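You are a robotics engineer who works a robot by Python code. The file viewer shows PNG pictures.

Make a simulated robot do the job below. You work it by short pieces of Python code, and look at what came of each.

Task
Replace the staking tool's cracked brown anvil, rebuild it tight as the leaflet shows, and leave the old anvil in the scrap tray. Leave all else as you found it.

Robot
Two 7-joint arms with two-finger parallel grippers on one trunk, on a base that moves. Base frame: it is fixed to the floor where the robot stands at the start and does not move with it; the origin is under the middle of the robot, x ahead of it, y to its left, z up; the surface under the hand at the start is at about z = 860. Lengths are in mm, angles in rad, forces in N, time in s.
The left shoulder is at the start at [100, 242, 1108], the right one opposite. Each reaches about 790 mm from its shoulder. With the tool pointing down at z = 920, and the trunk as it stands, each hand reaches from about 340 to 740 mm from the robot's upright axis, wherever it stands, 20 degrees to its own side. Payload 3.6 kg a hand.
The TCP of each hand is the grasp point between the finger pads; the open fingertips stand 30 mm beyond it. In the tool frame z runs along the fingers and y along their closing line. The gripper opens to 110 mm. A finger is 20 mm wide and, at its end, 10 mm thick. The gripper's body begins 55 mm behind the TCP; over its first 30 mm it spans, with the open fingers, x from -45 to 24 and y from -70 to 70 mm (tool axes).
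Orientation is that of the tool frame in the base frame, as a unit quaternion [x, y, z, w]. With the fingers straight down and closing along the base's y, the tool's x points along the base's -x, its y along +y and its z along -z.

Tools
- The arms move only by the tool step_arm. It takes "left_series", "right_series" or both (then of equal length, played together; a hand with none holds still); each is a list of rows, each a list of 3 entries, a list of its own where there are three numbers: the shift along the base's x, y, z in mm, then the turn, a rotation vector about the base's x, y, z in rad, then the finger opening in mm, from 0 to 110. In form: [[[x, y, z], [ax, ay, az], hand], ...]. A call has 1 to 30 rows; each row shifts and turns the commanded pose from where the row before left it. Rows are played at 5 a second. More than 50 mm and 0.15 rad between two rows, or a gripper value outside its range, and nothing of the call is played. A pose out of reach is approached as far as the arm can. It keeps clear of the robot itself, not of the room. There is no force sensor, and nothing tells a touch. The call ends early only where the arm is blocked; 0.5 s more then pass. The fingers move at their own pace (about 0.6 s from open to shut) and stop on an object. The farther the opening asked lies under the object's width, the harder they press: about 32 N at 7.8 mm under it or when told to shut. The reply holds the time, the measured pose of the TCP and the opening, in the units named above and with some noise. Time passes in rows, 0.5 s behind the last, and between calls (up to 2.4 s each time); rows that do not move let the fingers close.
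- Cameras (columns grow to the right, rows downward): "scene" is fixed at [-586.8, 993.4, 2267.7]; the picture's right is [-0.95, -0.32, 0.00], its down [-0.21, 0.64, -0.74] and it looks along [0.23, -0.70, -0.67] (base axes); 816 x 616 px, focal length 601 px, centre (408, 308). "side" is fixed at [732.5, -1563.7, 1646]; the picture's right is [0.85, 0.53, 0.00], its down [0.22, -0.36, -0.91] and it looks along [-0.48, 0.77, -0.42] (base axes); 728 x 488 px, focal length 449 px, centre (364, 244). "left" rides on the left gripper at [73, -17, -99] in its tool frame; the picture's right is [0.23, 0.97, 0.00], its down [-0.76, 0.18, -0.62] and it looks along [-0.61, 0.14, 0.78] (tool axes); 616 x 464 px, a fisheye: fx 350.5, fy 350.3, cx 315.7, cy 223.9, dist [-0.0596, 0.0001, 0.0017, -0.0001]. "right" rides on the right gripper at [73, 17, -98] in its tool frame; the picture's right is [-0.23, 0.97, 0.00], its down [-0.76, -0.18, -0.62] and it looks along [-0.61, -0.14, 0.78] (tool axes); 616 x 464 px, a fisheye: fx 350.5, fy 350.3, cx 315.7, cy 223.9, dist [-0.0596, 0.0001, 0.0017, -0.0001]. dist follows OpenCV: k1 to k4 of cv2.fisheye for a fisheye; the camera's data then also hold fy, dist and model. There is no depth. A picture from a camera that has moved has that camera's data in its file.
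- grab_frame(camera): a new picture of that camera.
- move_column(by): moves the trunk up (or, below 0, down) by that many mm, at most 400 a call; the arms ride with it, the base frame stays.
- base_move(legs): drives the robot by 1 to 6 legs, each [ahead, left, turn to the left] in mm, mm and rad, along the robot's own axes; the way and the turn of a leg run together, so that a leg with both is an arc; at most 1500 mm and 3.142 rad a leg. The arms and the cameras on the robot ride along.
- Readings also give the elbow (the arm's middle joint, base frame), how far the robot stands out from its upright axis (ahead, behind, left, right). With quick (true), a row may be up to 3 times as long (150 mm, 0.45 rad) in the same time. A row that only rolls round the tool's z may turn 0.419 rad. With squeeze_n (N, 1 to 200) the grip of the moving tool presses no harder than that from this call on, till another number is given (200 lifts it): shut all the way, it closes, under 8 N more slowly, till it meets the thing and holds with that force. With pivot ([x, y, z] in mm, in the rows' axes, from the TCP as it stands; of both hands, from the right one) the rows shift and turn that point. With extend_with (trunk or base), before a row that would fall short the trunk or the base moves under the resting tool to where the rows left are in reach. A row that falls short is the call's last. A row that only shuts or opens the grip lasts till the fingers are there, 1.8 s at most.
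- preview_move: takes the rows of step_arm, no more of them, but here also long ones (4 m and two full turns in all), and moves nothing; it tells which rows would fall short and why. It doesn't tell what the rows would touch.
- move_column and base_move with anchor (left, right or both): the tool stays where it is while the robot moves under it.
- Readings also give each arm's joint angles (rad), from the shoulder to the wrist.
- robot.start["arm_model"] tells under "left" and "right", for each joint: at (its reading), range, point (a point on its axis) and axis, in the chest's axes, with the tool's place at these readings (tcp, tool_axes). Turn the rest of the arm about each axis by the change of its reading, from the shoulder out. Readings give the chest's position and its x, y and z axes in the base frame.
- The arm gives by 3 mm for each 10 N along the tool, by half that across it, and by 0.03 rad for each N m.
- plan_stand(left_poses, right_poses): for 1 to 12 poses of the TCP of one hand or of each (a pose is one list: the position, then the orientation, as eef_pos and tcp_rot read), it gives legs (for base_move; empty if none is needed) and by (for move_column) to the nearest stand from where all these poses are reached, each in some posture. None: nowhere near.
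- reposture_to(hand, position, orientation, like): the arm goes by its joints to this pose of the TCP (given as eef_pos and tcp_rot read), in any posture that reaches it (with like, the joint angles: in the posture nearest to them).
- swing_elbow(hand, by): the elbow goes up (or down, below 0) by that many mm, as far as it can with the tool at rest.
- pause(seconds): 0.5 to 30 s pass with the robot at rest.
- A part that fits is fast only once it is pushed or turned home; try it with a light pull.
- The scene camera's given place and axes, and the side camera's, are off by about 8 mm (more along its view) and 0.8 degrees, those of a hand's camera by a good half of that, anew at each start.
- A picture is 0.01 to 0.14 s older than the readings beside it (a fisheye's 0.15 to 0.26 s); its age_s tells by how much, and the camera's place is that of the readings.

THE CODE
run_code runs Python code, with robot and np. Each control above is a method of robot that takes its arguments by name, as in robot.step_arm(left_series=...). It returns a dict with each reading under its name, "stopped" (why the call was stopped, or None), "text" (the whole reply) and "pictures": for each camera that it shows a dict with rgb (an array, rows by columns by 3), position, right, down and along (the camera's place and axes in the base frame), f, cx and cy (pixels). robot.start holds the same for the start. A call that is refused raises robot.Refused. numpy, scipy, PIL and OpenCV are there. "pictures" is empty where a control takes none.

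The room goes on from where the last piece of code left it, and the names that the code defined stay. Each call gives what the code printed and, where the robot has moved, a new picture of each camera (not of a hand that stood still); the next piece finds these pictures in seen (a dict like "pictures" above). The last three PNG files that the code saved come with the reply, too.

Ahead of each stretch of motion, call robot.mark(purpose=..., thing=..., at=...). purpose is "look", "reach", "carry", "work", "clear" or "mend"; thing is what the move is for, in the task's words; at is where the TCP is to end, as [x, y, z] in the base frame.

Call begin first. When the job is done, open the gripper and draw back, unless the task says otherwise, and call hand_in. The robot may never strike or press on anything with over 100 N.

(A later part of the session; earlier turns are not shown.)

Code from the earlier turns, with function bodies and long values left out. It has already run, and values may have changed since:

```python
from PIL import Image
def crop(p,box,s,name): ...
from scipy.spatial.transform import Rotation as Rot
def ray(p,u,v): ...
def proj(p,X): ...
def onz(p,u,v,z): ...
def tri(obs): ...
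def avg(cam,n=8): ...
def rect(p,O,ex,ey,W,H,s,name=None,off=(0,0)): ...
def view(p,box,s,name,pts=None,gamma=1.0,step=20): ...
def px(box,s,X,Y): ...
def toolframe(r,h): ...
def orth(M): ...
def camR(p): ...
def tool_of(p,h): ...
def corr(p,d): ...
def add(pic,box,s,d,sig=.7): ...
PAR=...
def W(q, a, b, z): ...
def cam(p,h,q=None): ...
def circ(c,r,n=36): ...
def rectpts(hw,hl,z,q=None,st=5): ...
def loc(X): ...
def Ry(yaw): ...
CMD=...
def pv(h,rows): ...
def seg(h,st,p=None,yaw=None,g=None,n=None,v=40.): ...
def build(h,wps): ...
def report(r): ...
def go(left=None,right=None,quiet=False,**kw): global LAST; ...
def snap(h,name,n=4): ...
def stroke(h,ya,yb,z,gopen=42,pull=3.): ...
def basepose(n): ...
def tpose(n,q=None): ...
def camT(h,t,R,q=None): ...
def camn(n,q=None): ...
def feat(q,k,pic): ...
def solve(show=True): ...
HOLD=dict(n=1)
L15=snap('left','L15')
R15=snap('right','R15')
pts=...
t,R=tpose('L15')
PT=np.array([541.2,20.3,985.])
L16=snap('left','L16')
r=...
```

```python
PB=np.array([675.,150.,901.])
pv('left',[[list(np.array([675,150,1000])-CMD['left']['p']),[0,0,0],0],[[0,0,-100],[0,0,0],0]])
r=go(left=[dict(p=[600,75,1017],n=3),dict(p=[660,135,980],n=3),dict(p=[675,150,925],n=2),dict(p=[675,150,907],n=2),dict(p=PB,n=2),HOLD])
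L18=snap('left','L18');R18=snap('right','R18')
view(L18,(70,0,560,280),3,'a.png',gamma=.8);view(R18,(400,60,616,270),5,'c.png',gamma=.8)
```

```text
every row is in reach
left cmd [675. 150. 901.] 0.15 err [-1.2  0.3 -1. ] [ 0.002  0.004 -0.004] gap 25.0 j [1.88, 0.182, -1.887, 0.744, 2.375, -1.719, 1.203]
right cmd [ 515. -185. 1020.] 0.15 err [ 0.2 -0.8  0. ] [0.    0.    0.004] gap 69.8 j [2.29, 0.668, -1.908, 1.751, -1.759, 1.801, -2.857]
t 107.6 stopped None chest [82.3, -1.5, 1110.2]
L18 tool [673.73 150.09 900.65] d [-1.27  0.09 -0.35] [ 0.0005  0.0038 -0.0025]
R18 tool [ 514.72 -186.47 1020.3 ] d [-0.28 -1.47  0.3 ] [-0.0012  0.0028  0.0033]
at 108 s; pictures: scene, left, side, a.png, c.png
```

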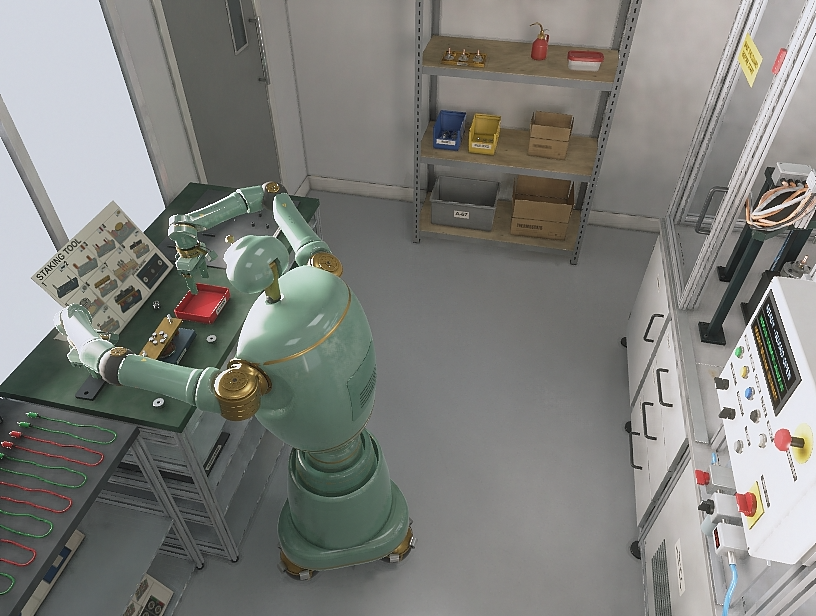

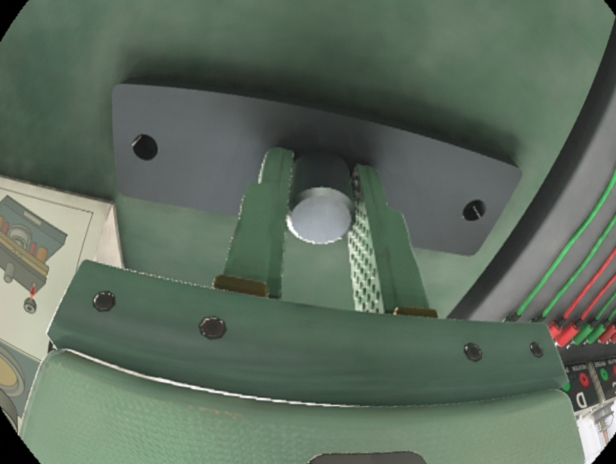

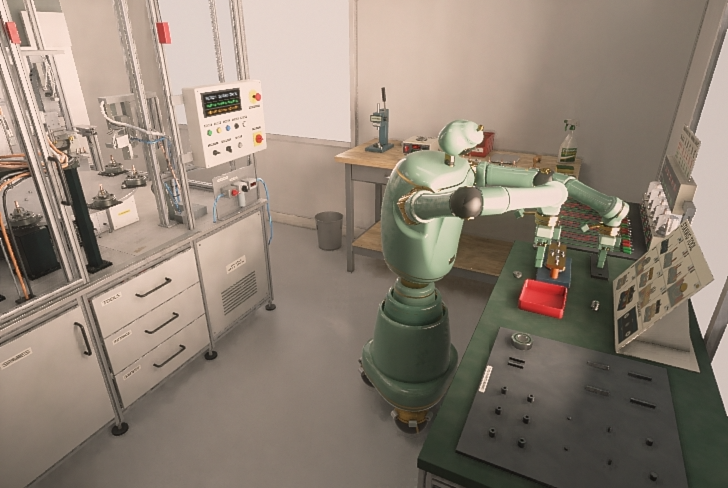

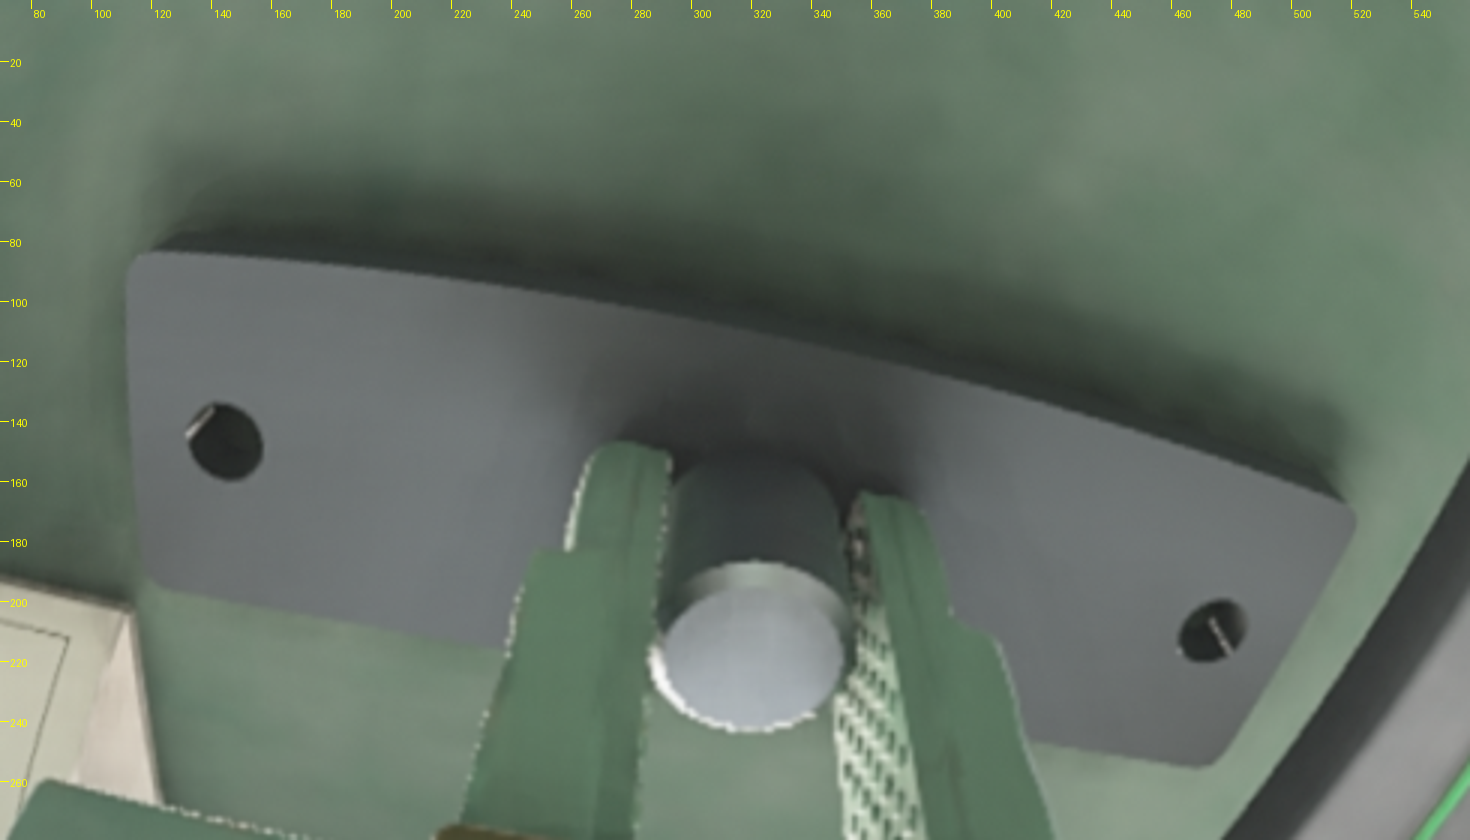

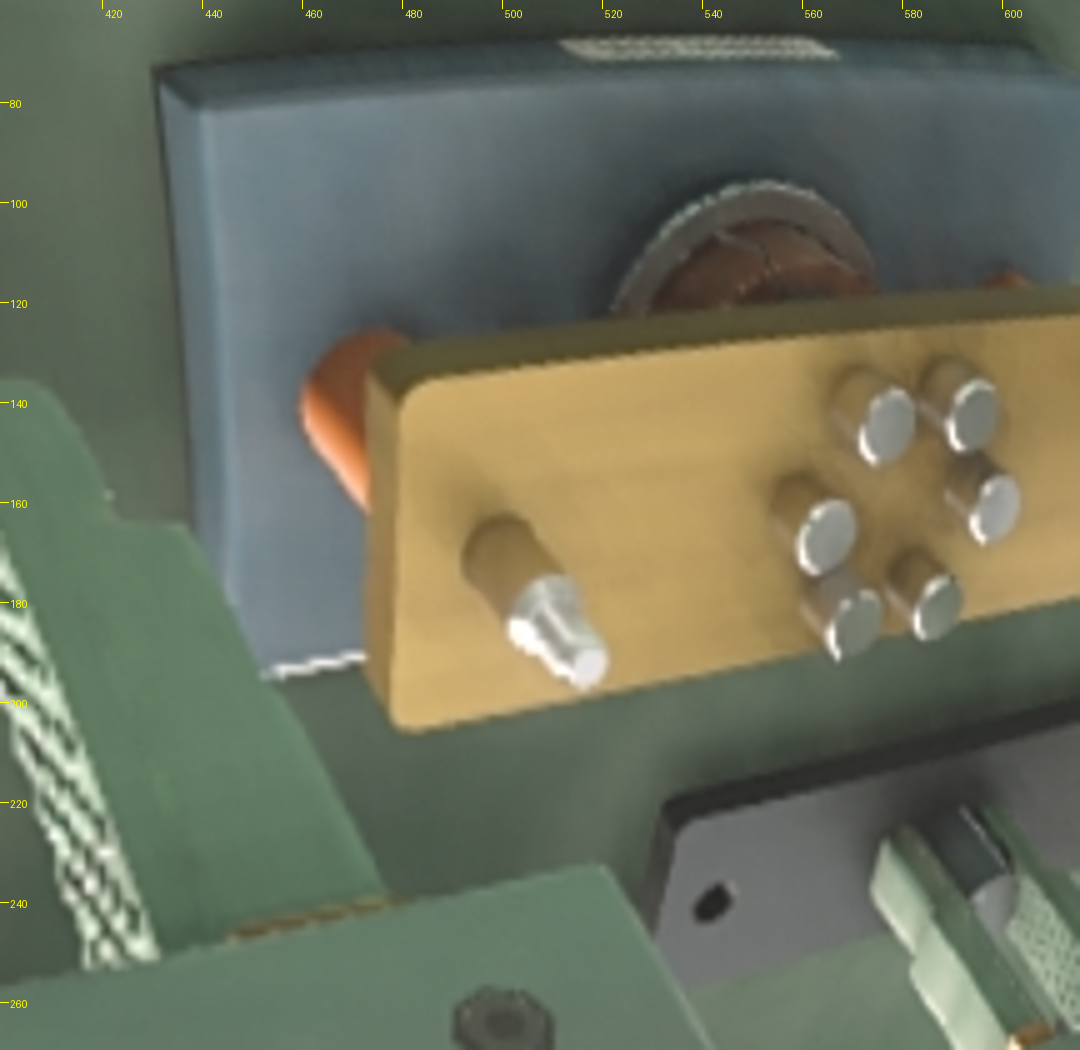

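```python
r=go(left=[dict(p=PB-[0,0,2])])
L19=snap('left','L19');R19=snap('right','R19')
Image.fromarray(np.hstack([R18['rgb'][190:270,516:616],R19['rgb'][190:270,516:616]])).resize((1400,560),Image.BICUBIC).save('b.png')
```

```text
left cmd [675. 150. 899.] 0.15 err [-1.1  0.3  1. ] [-0.     0.004 -0.006] gap 25.0 j [1.876, 0.18, -1.885, 0.735, 2.375, -1.721, 1.196]
right cmd [ 515. -185. 1020.] 0.15 err [-0.6 -1.3  0.2] [0.    0.    0.004] gap 69.8 j [2.29, 0.668, -1.908, 1.751, -1.759, 1.799, -2.857]
t 108.1 stopped None chest [80.9, -0.2, 1111.4]
L19 tool [671.3  150.25 901.41] d [-3.7   0.25  2.41] [ 0.0001  0.0029 -0.0054]
R19 tool [ 512.45 -186.29 1020.22] d [-2.55 -1.29  0.22] [ 0.0014 -0.0004  0.0051]
at 108 s; pictures: scene, side, b.png
```

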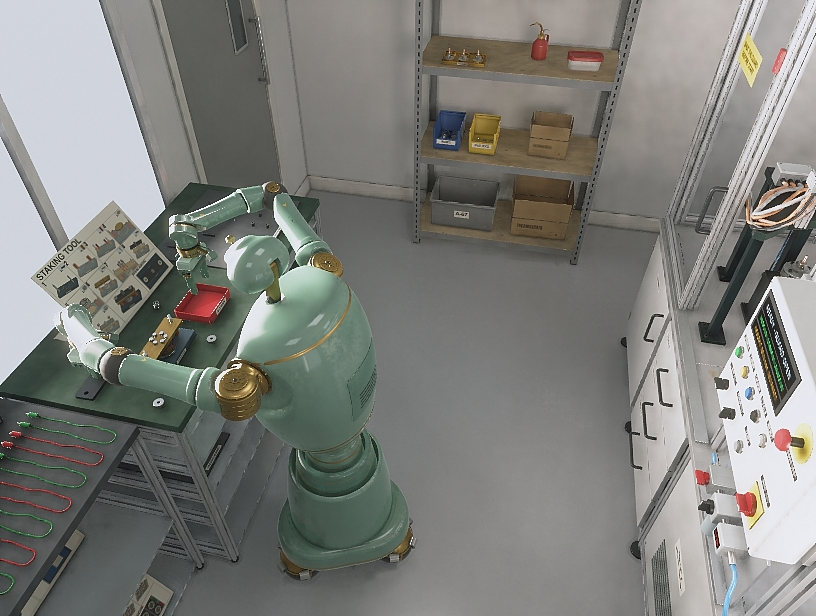

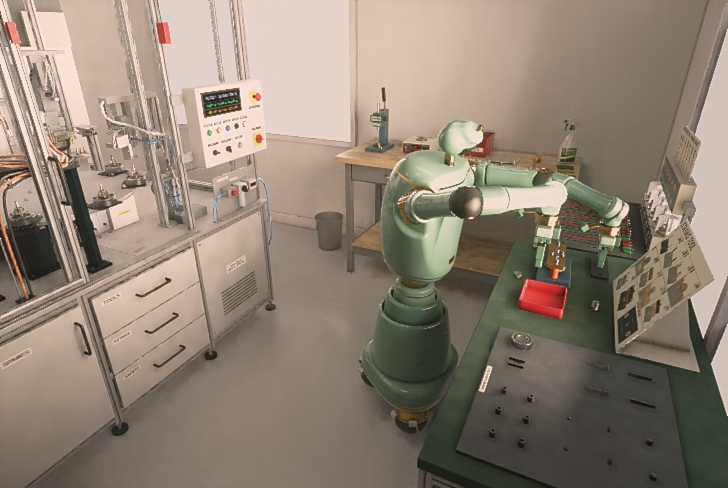

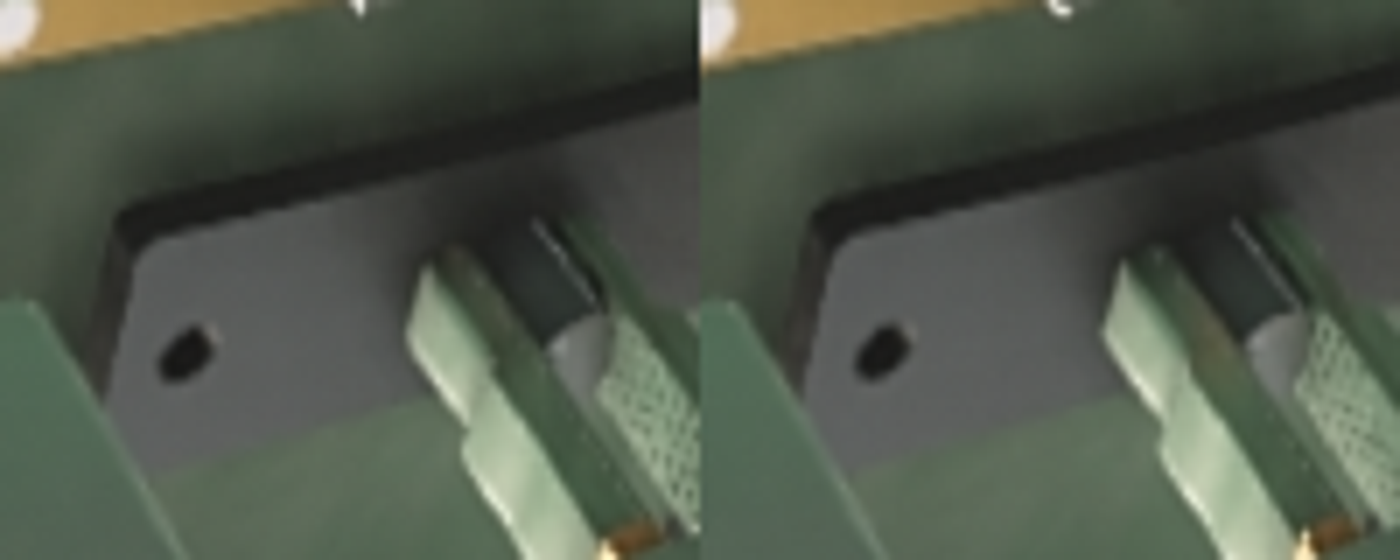

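```python
robot.mark(purpose='clear',thing='top plate',at=[675,150,950])
r=go(left=[dict(g=42),dict(p=[675,150,950],n=2)],quiet=True)
robot.mark(purpose='reach',thing='guide plate',at=[540,20,946])
YG=PAR['yaw']-np.pi/2
r=go(left=[dict(p=[630,110,1015],yaw=-.4,g=55,n=4),dict(p=[541,20.3,1015],yaw=YG,g=76),HOLD])
L20=snap('left','L20');R20=snap('right','R20')
pts=np.vstack([circ(W(PAR,0,s*PAR['d'],PAR['zs']),3,12) for s in(-1,1)]+[rectpts(28,94,930),rectpts(PAR['bw'],PAR['bl'],PAR['z0']+PAR['bh'])])
view(L20,(130,0,500,300),4,'a.png',proj(camn('L20'),pts),gamma=.8);view(R20,(400,60,616,270),5,'b.png',proj(camn('R20'),pts),gamma=.8)
```

```text
left cmd [ 541.    20.3 1015. ] -1.421 err [-0.4  0.7 -1.3] [ 0.     0.    -0.007] gap 75.9 j [2.033, 0.201, -1.595, 1.372, 2.459, -2.007, 0.415]
right cmd [ 515. -185. 1020.] 0.15 err [-0.3 -0.8  0.2] [0.    0.    0.004] gap 69.8 j [2.292, 0.668, -1.908, 1.751, -1.759, 1.801, -2.857]
t 112.6 stopped None chest [81.4, 0.1, 1110.8]
L20 tool [ 539.7    21.13 1014.67] d [-1.3   0.83 -0.33] [ 0.0018  0.0003 -0.004 ]
R20 tool [ 513.5  -185.7  1019.93] d [-1.5  -0.7  -0.07] [-0.0005  0.001   0.0034]
at 113 s; pictures: scene, left, side, a.png, b.png
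```

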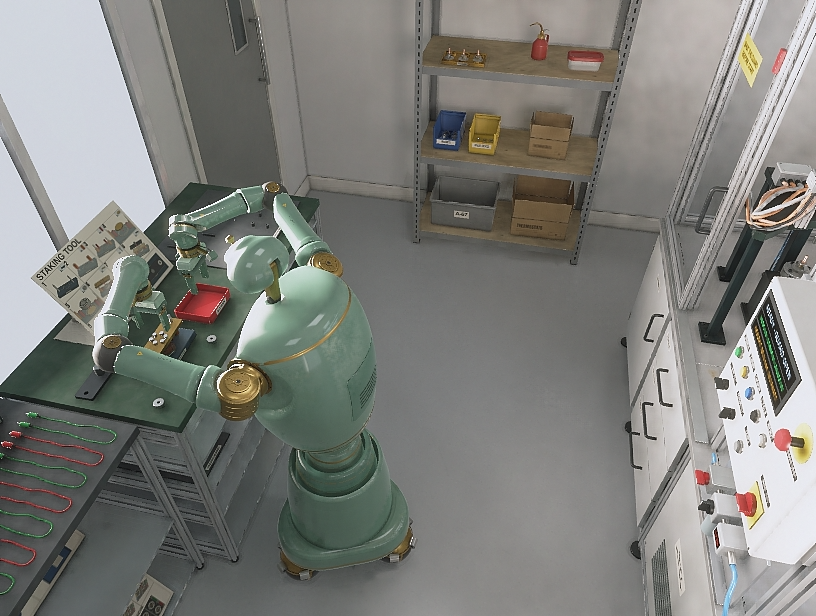

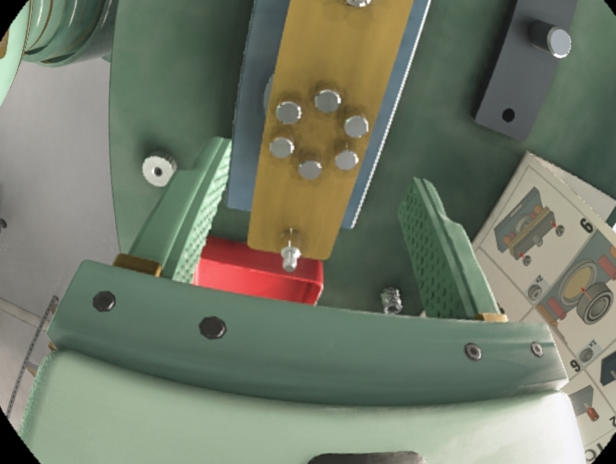

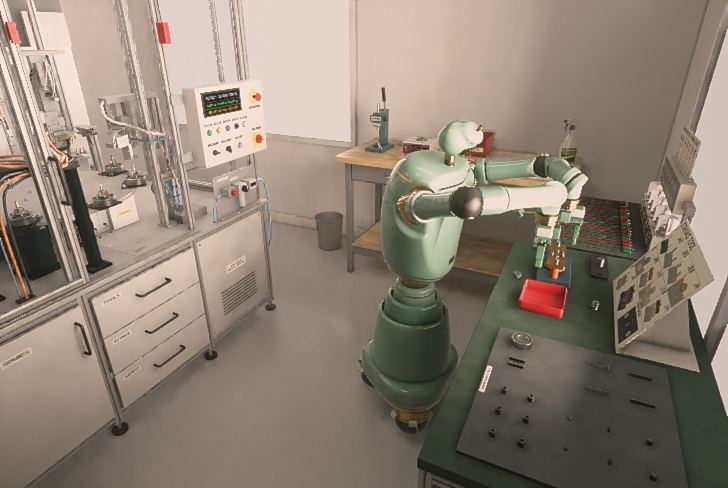

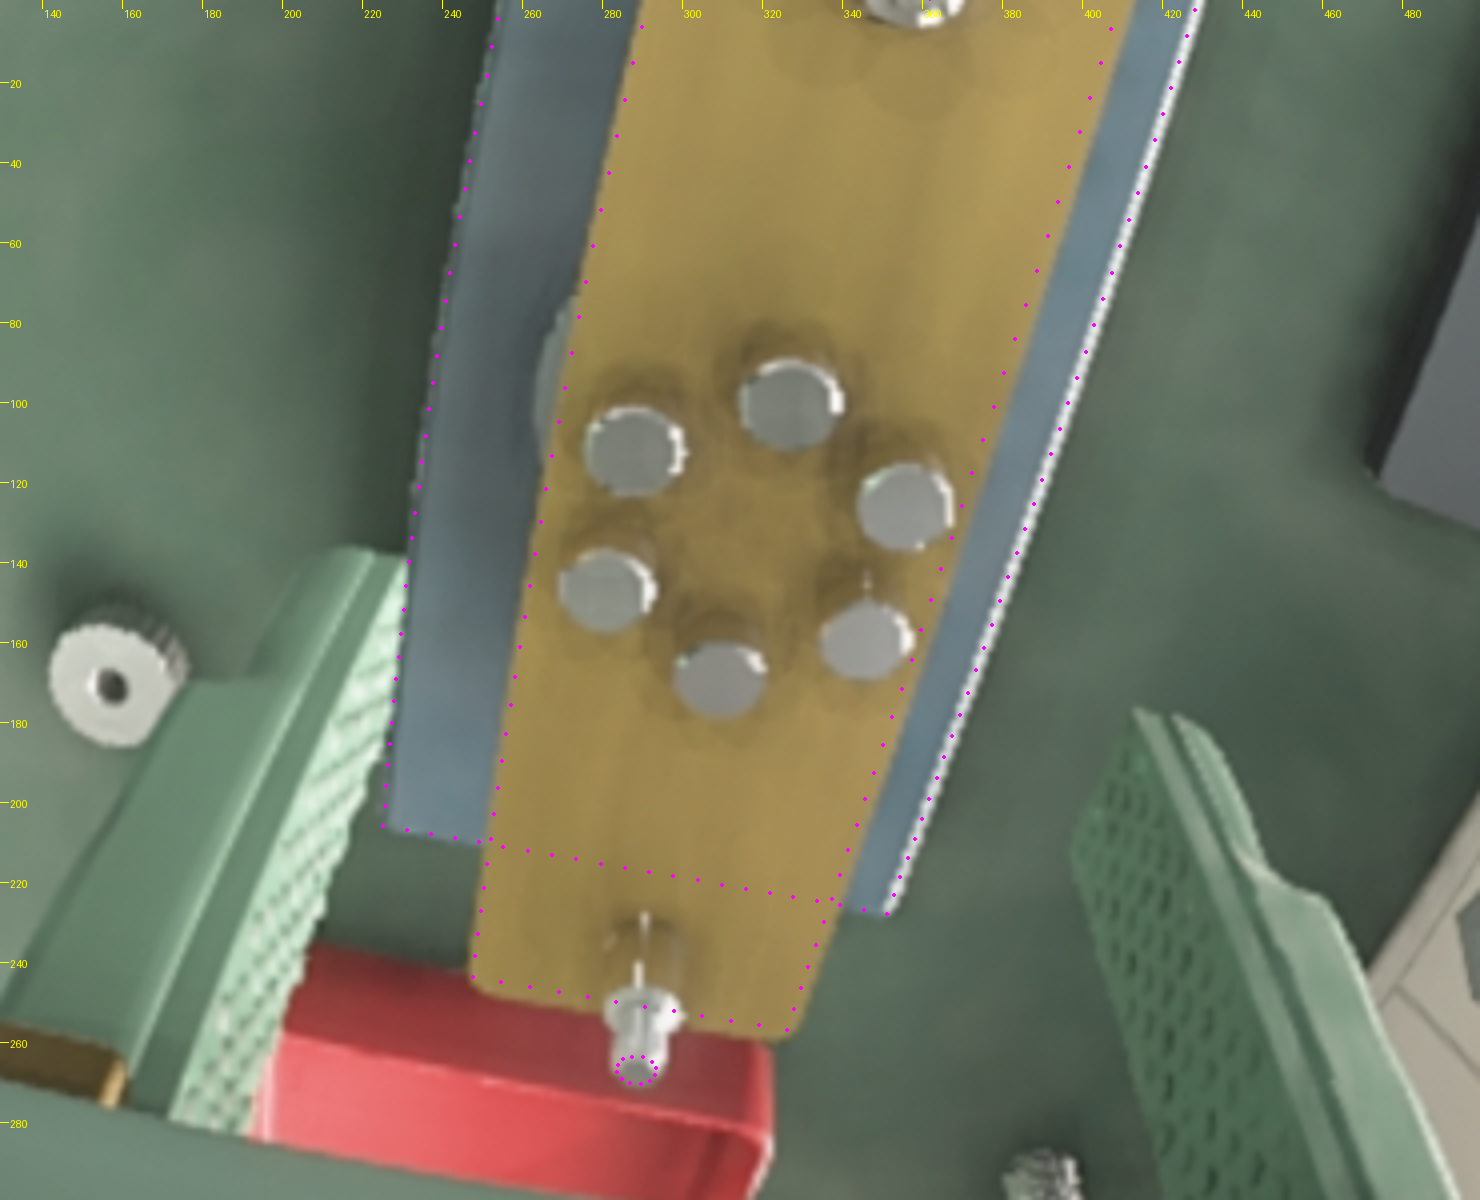

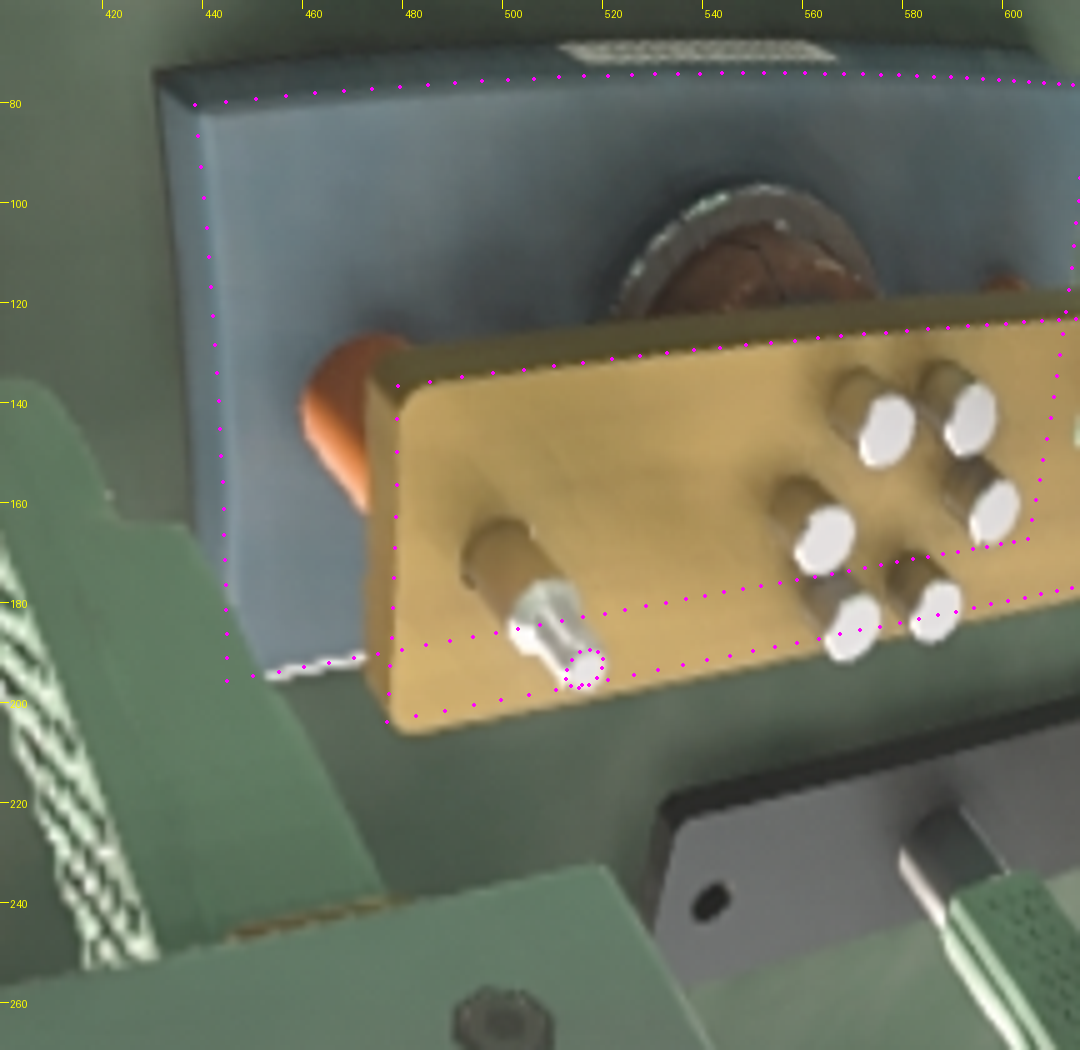

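```python
add('L20',(130,0),4,{'stR':(637,1073),'bFRt':(384,827),'bBRt':(893,918),'fn-':(408,556),'fn+':(1135,707),'ff+':(1068,850)})
add('R20',(400,60),5,{'stR':(585,671),'bFRt':(199,113),'bFRb':(154,70)})
solve(False)
C=camn('L20');t,R=tpose('L20');print('tool',t,t-CMD['left']['p'],Rot.from_matrix(R@Ry(YG).T).as_rotvec())
P6=np.array([onz(C,*px((130,0),4,*u),941) for u in[(791,405),(906,507),(866,641),(720,680),(607,590),(635,450)]]);print(P6.mean(0),np.linalg.norm(P6-P6.mean(0),axis=1))
for e in[[(640,0),(470,975)],[(1137,0),(797,1025)]]:
    print([loc(onz(C,*px((130,0),4,*u),930.5)).round(1) for u in e])
print(W(PAR,0,0,0)-t)
```

```text
cx 539.8±0.4; cy 20.4±0.4; yaw 0.1498±0.0020; z0 857.5±1.2; bh 21.7±0.8; bl 104.2±0.3; bw 53.8±0.2; d 77.9±0.2; zn 965.9±0.8; zk 980.9±0.8; fw 9.8±0.1; fz 29.9±0.5; s1x 23.5±0.5; s1y 45.0±0.4; s1z -62.5±0.6; s2x 23.6±0.6; s2y 24.6±0.3; s2z -62.6±0.6; left0 -1.5±0.3; left1 -3.3±0.5; left2 3.3±0.5; left3 -0.0059±0.0025; left4 -0.0001±0.0021; left5 0.0027±0.0014; right0 0.3±0.3; right1 2.0±0.5; right2 -9.5±0.5; right3 0.0031±0.0025; right4 0.0039±0.0022; right5 0.0027±0.0015; zs 961.3±0.8
rms 0.7445424839457422
('L0', 'ff+') [0.5 1.3]
('R0', 'bFLb') [-1.5  0.7]
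('L1', 'fn-') [1.3 0.9]
('R10', 'bFRt') [ 0.7 -1.4]
('R10', 'bFRb') [-2.3  0.6]
('L10', 'fn-') [ 1.4 -0.3]
('L10', 'fn+') [-1.6 -1.1]
tool [ 539.97666081   21.11596713 1013.78437496] [-1.02333919  0.81596713 -1.21562504] [ 0.00100124  0.00093919 -0.005517  ]
[539.95147321  20.06337429 941.        ] [20.41400202 20.35644031 20.46978937 20.55393198 20.31694926 20.44773873]
[array([-29.3,  67.1, 930.5]), array([-28.8, -92.7, 930.5])]
[array([ 29.5,  83.8, 930.5]), array([ 28.9, -91.7, 930.5])]
[-2.11000192e-01 -6.82008596e-01 -1.01378437e+03]
at 113 s; pictures: none, as the robot has not moved
```

```python
PG=np.array([540.8,19.7,946.]);YG=YG+.004
r=go(left=[dict(p=[540.8,19.7,970],yaw=YG,g=72,n=2),dict(p=PG,g=70,n=2),dict(g=0)])
L21=snap('left','L21');R21=snap('right','R21')
if 54<r['left_finger_gap']<60:
    robot.mark(purpose='carry',thing='guide plate with punches',at=[520,250,1030])
    r=go(left=[dict(p=PG+[0,0,6],n=2),dict(p=PG+[0,0,22],n=3),HOLD])
    L22=snap('left','L22');R22=snap('right','R22');D22=snap('side','D22',8)
    view(L21,(130,0,500,300),3,'a.png',gamma=.8);view(L22,(130,0,500,300),3,'b.png',gamma=.8);view(R22,(400,60,616,270),5,'c.png',gamma=.8)
```

```text
left cmd [540.8  19.7 946. ] -1.417 err [-0.1  2.  -0.8] [ 0.004  0.005 -0.001] gap 58.0 j [1.895, 0.209, -1.618, 1.415, 2.285, -1.901, 0.396]
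right cmd [ 515. -185. 1020.] 0.15 err [-0.7 -0.8  0.4] [0.    0.    0.004] gap 69.8 j [2.292, 0.668, -1.908, 1.751, -1.759, 1.801, -2.857]
t 114.5 stopped None chest [80.9, -0.0, 1110.9]
L21 tool [540.32  20.3  946.18] d [-0.48  0.6   0.18] [ 0.0034  0.0067 -0.    ]
R21 tool [ 513.03 -185.8  1020.16] d [-1.97 -0.8   0.16] [-0.0004  0.0006  0.0033]
left cmd [540.8  19.7 968. ] -1.417 err [-0.5  0.9 -0.4] [ 0.004  0.005 -0.001] gap 58.0 j [1.939, 0.209, -1.613, 1.41, 2.34, -1.932, 0.408]
right cmd [ 515. -185. 1020.] 0.15 err [ 0.  -1.   0.2] [0.    0.    0.004] gap 69.8 j [2.292, 0.668, -1.908, 1.751, -1.759, 1.801, -2.857]
t 115.8 stopped None chest [81.8, -0.1, 1110.8]
L22 tool [539.41  20.09 966.66] d [-1.39  0.39 -1.34] [ 0.0027  0.0056 -0.0016]
R22 tool [ 513.77 -185.99 1019.91] d [-1.23 -0.99 -0.09] [-0.0003  0.0013  0.0032]
at 116 s; pictures: scene, left, side, a.png, b.png, c.png
```

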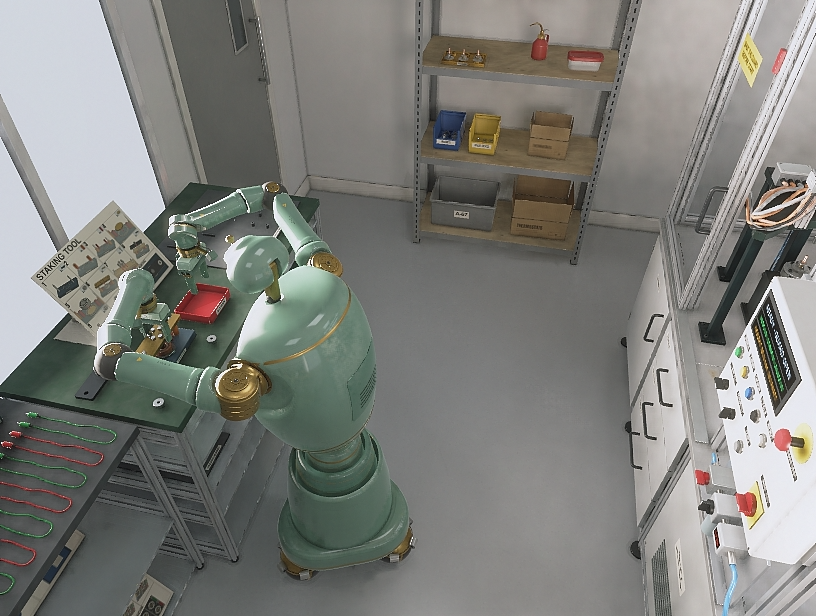

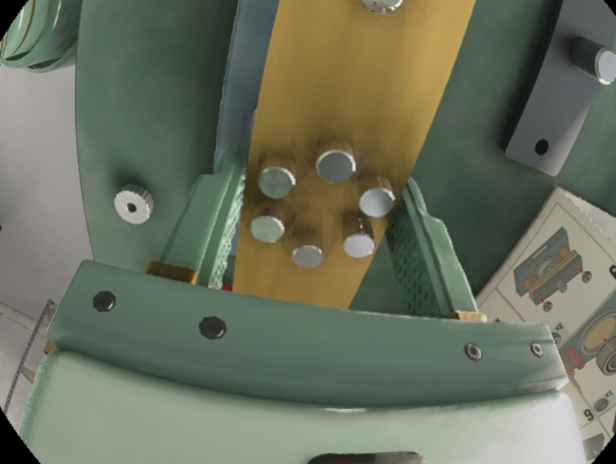

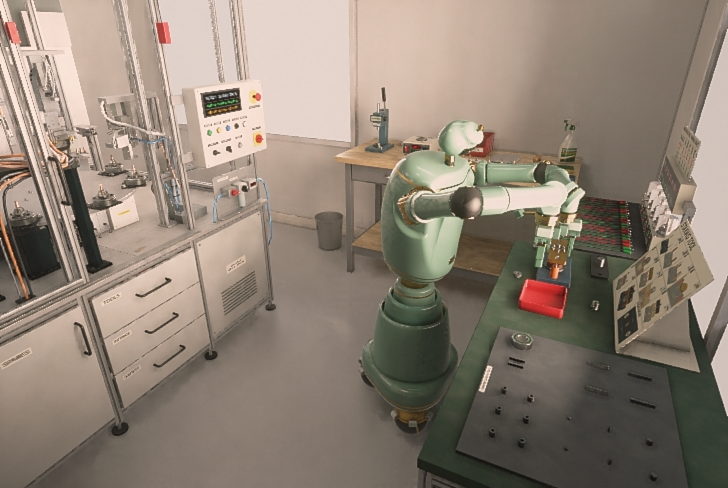

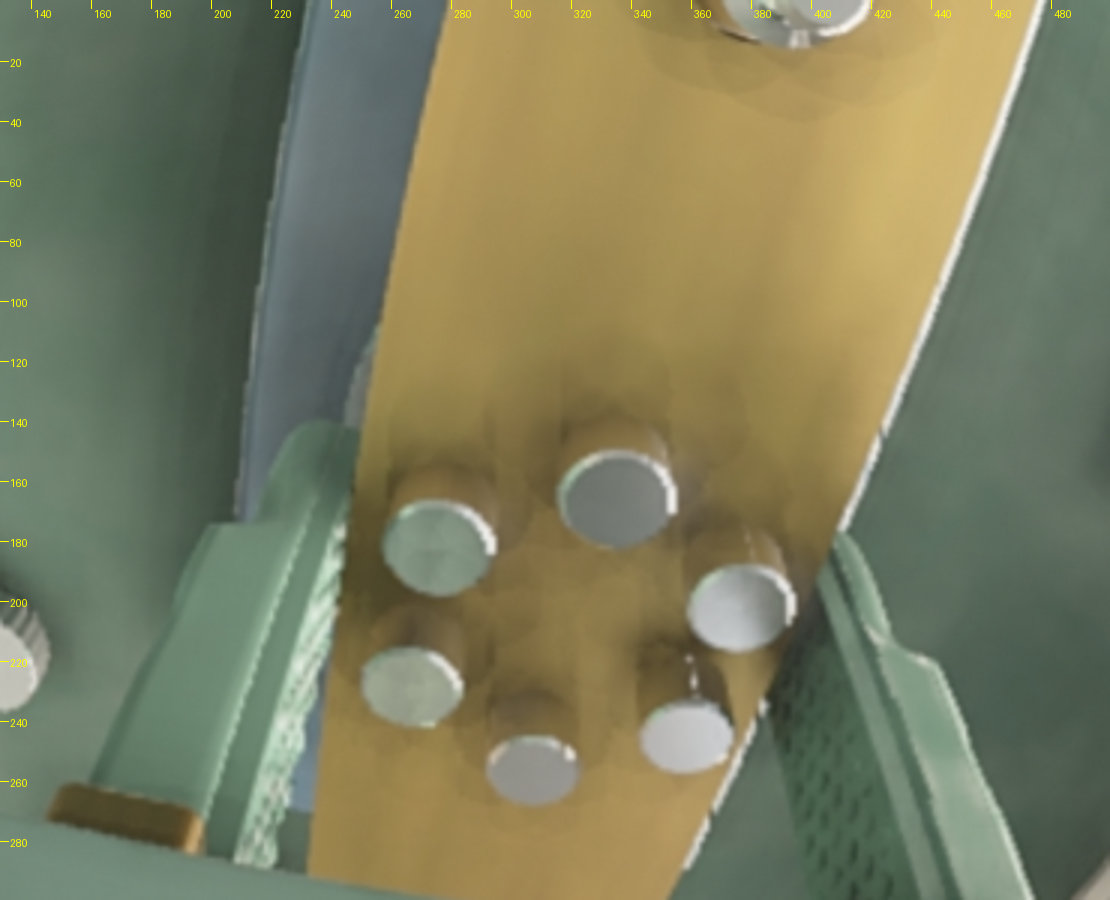

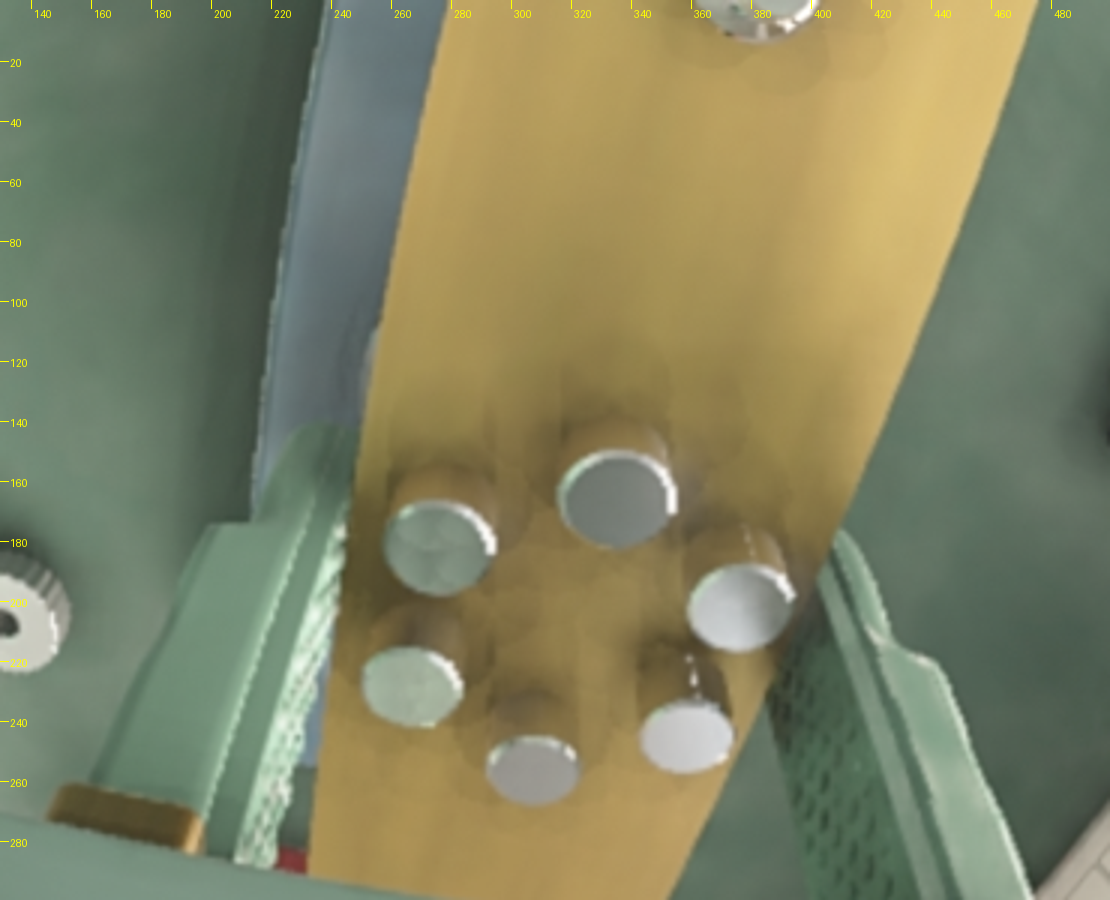

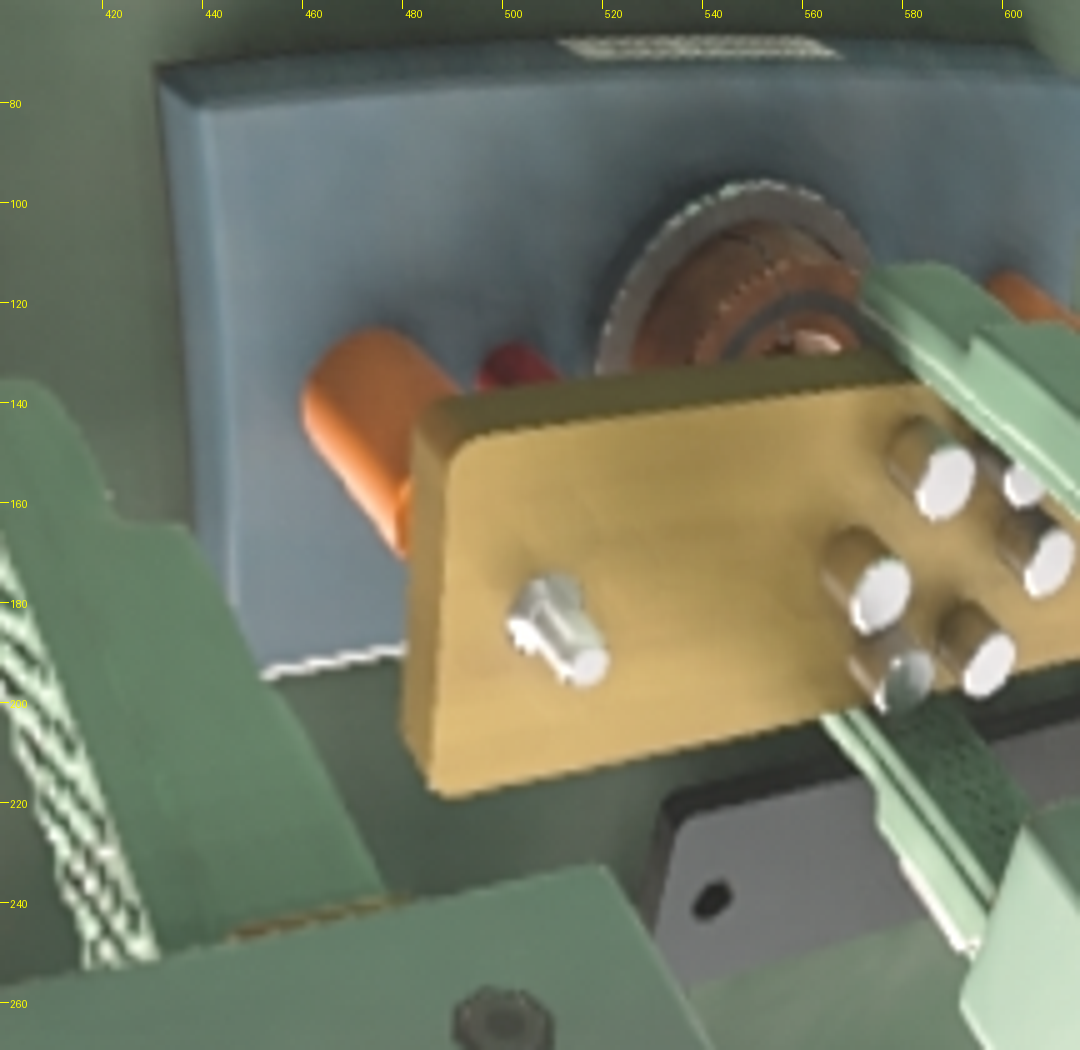

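```python
r=go(left=[dict(p=PG+[0,0,50],n=3),dict(p=PG+[0,0,85],n=2),dict(p=[530,60,1038],n=2),dict(p=[490,220,1035],n=5),dict(p=[482,250,1032],n=2),HOLD])
L23=snap('left','L23');R23=snap('right','R23');D23=snap('side','D23',8)
view(L23,(130,0,500,300),3,'a.png',gamma=.8);view(R23,(400,60,616,230),6,'b.png',gamma=.8);view(D23,(500,170,610,290),9,'c.png',gamma=.8,step=10)
```

```text
left cmd [ 482.  250. 1032.] -1.417 err [-1.2  0.2  0.4] [ 0.003  0.003 -0.001] gap 58.0 j [2.124, 0.92, -1.611, 1.897, 2.566, -2.128, 0.307]
right cmd [ 515. -185. 1020.] 0.15 err [-0.3 -1.4 -0.4] [-0.     0.002  0.004] gap 69.8 j [2.292, 0.668, -1.908, 1.751, -1.759, 1.801, -2.857]
t 119.7 stopped None chest [81.9, 0.4, 1110.8]
L23 tool [ 480.62  250.92 1031.75] d [-1.38  0.92 -0.25] [ 0.0016  0.0049 -0.0039]
R23 tool [ 513.94 -185.44 1019.69] d [-1.06 -0.44 -0.31] [-0.0008  0.0016  0.0033]
at 120 s; pictures: scene, left, side, a.png, b.png, c.png
```

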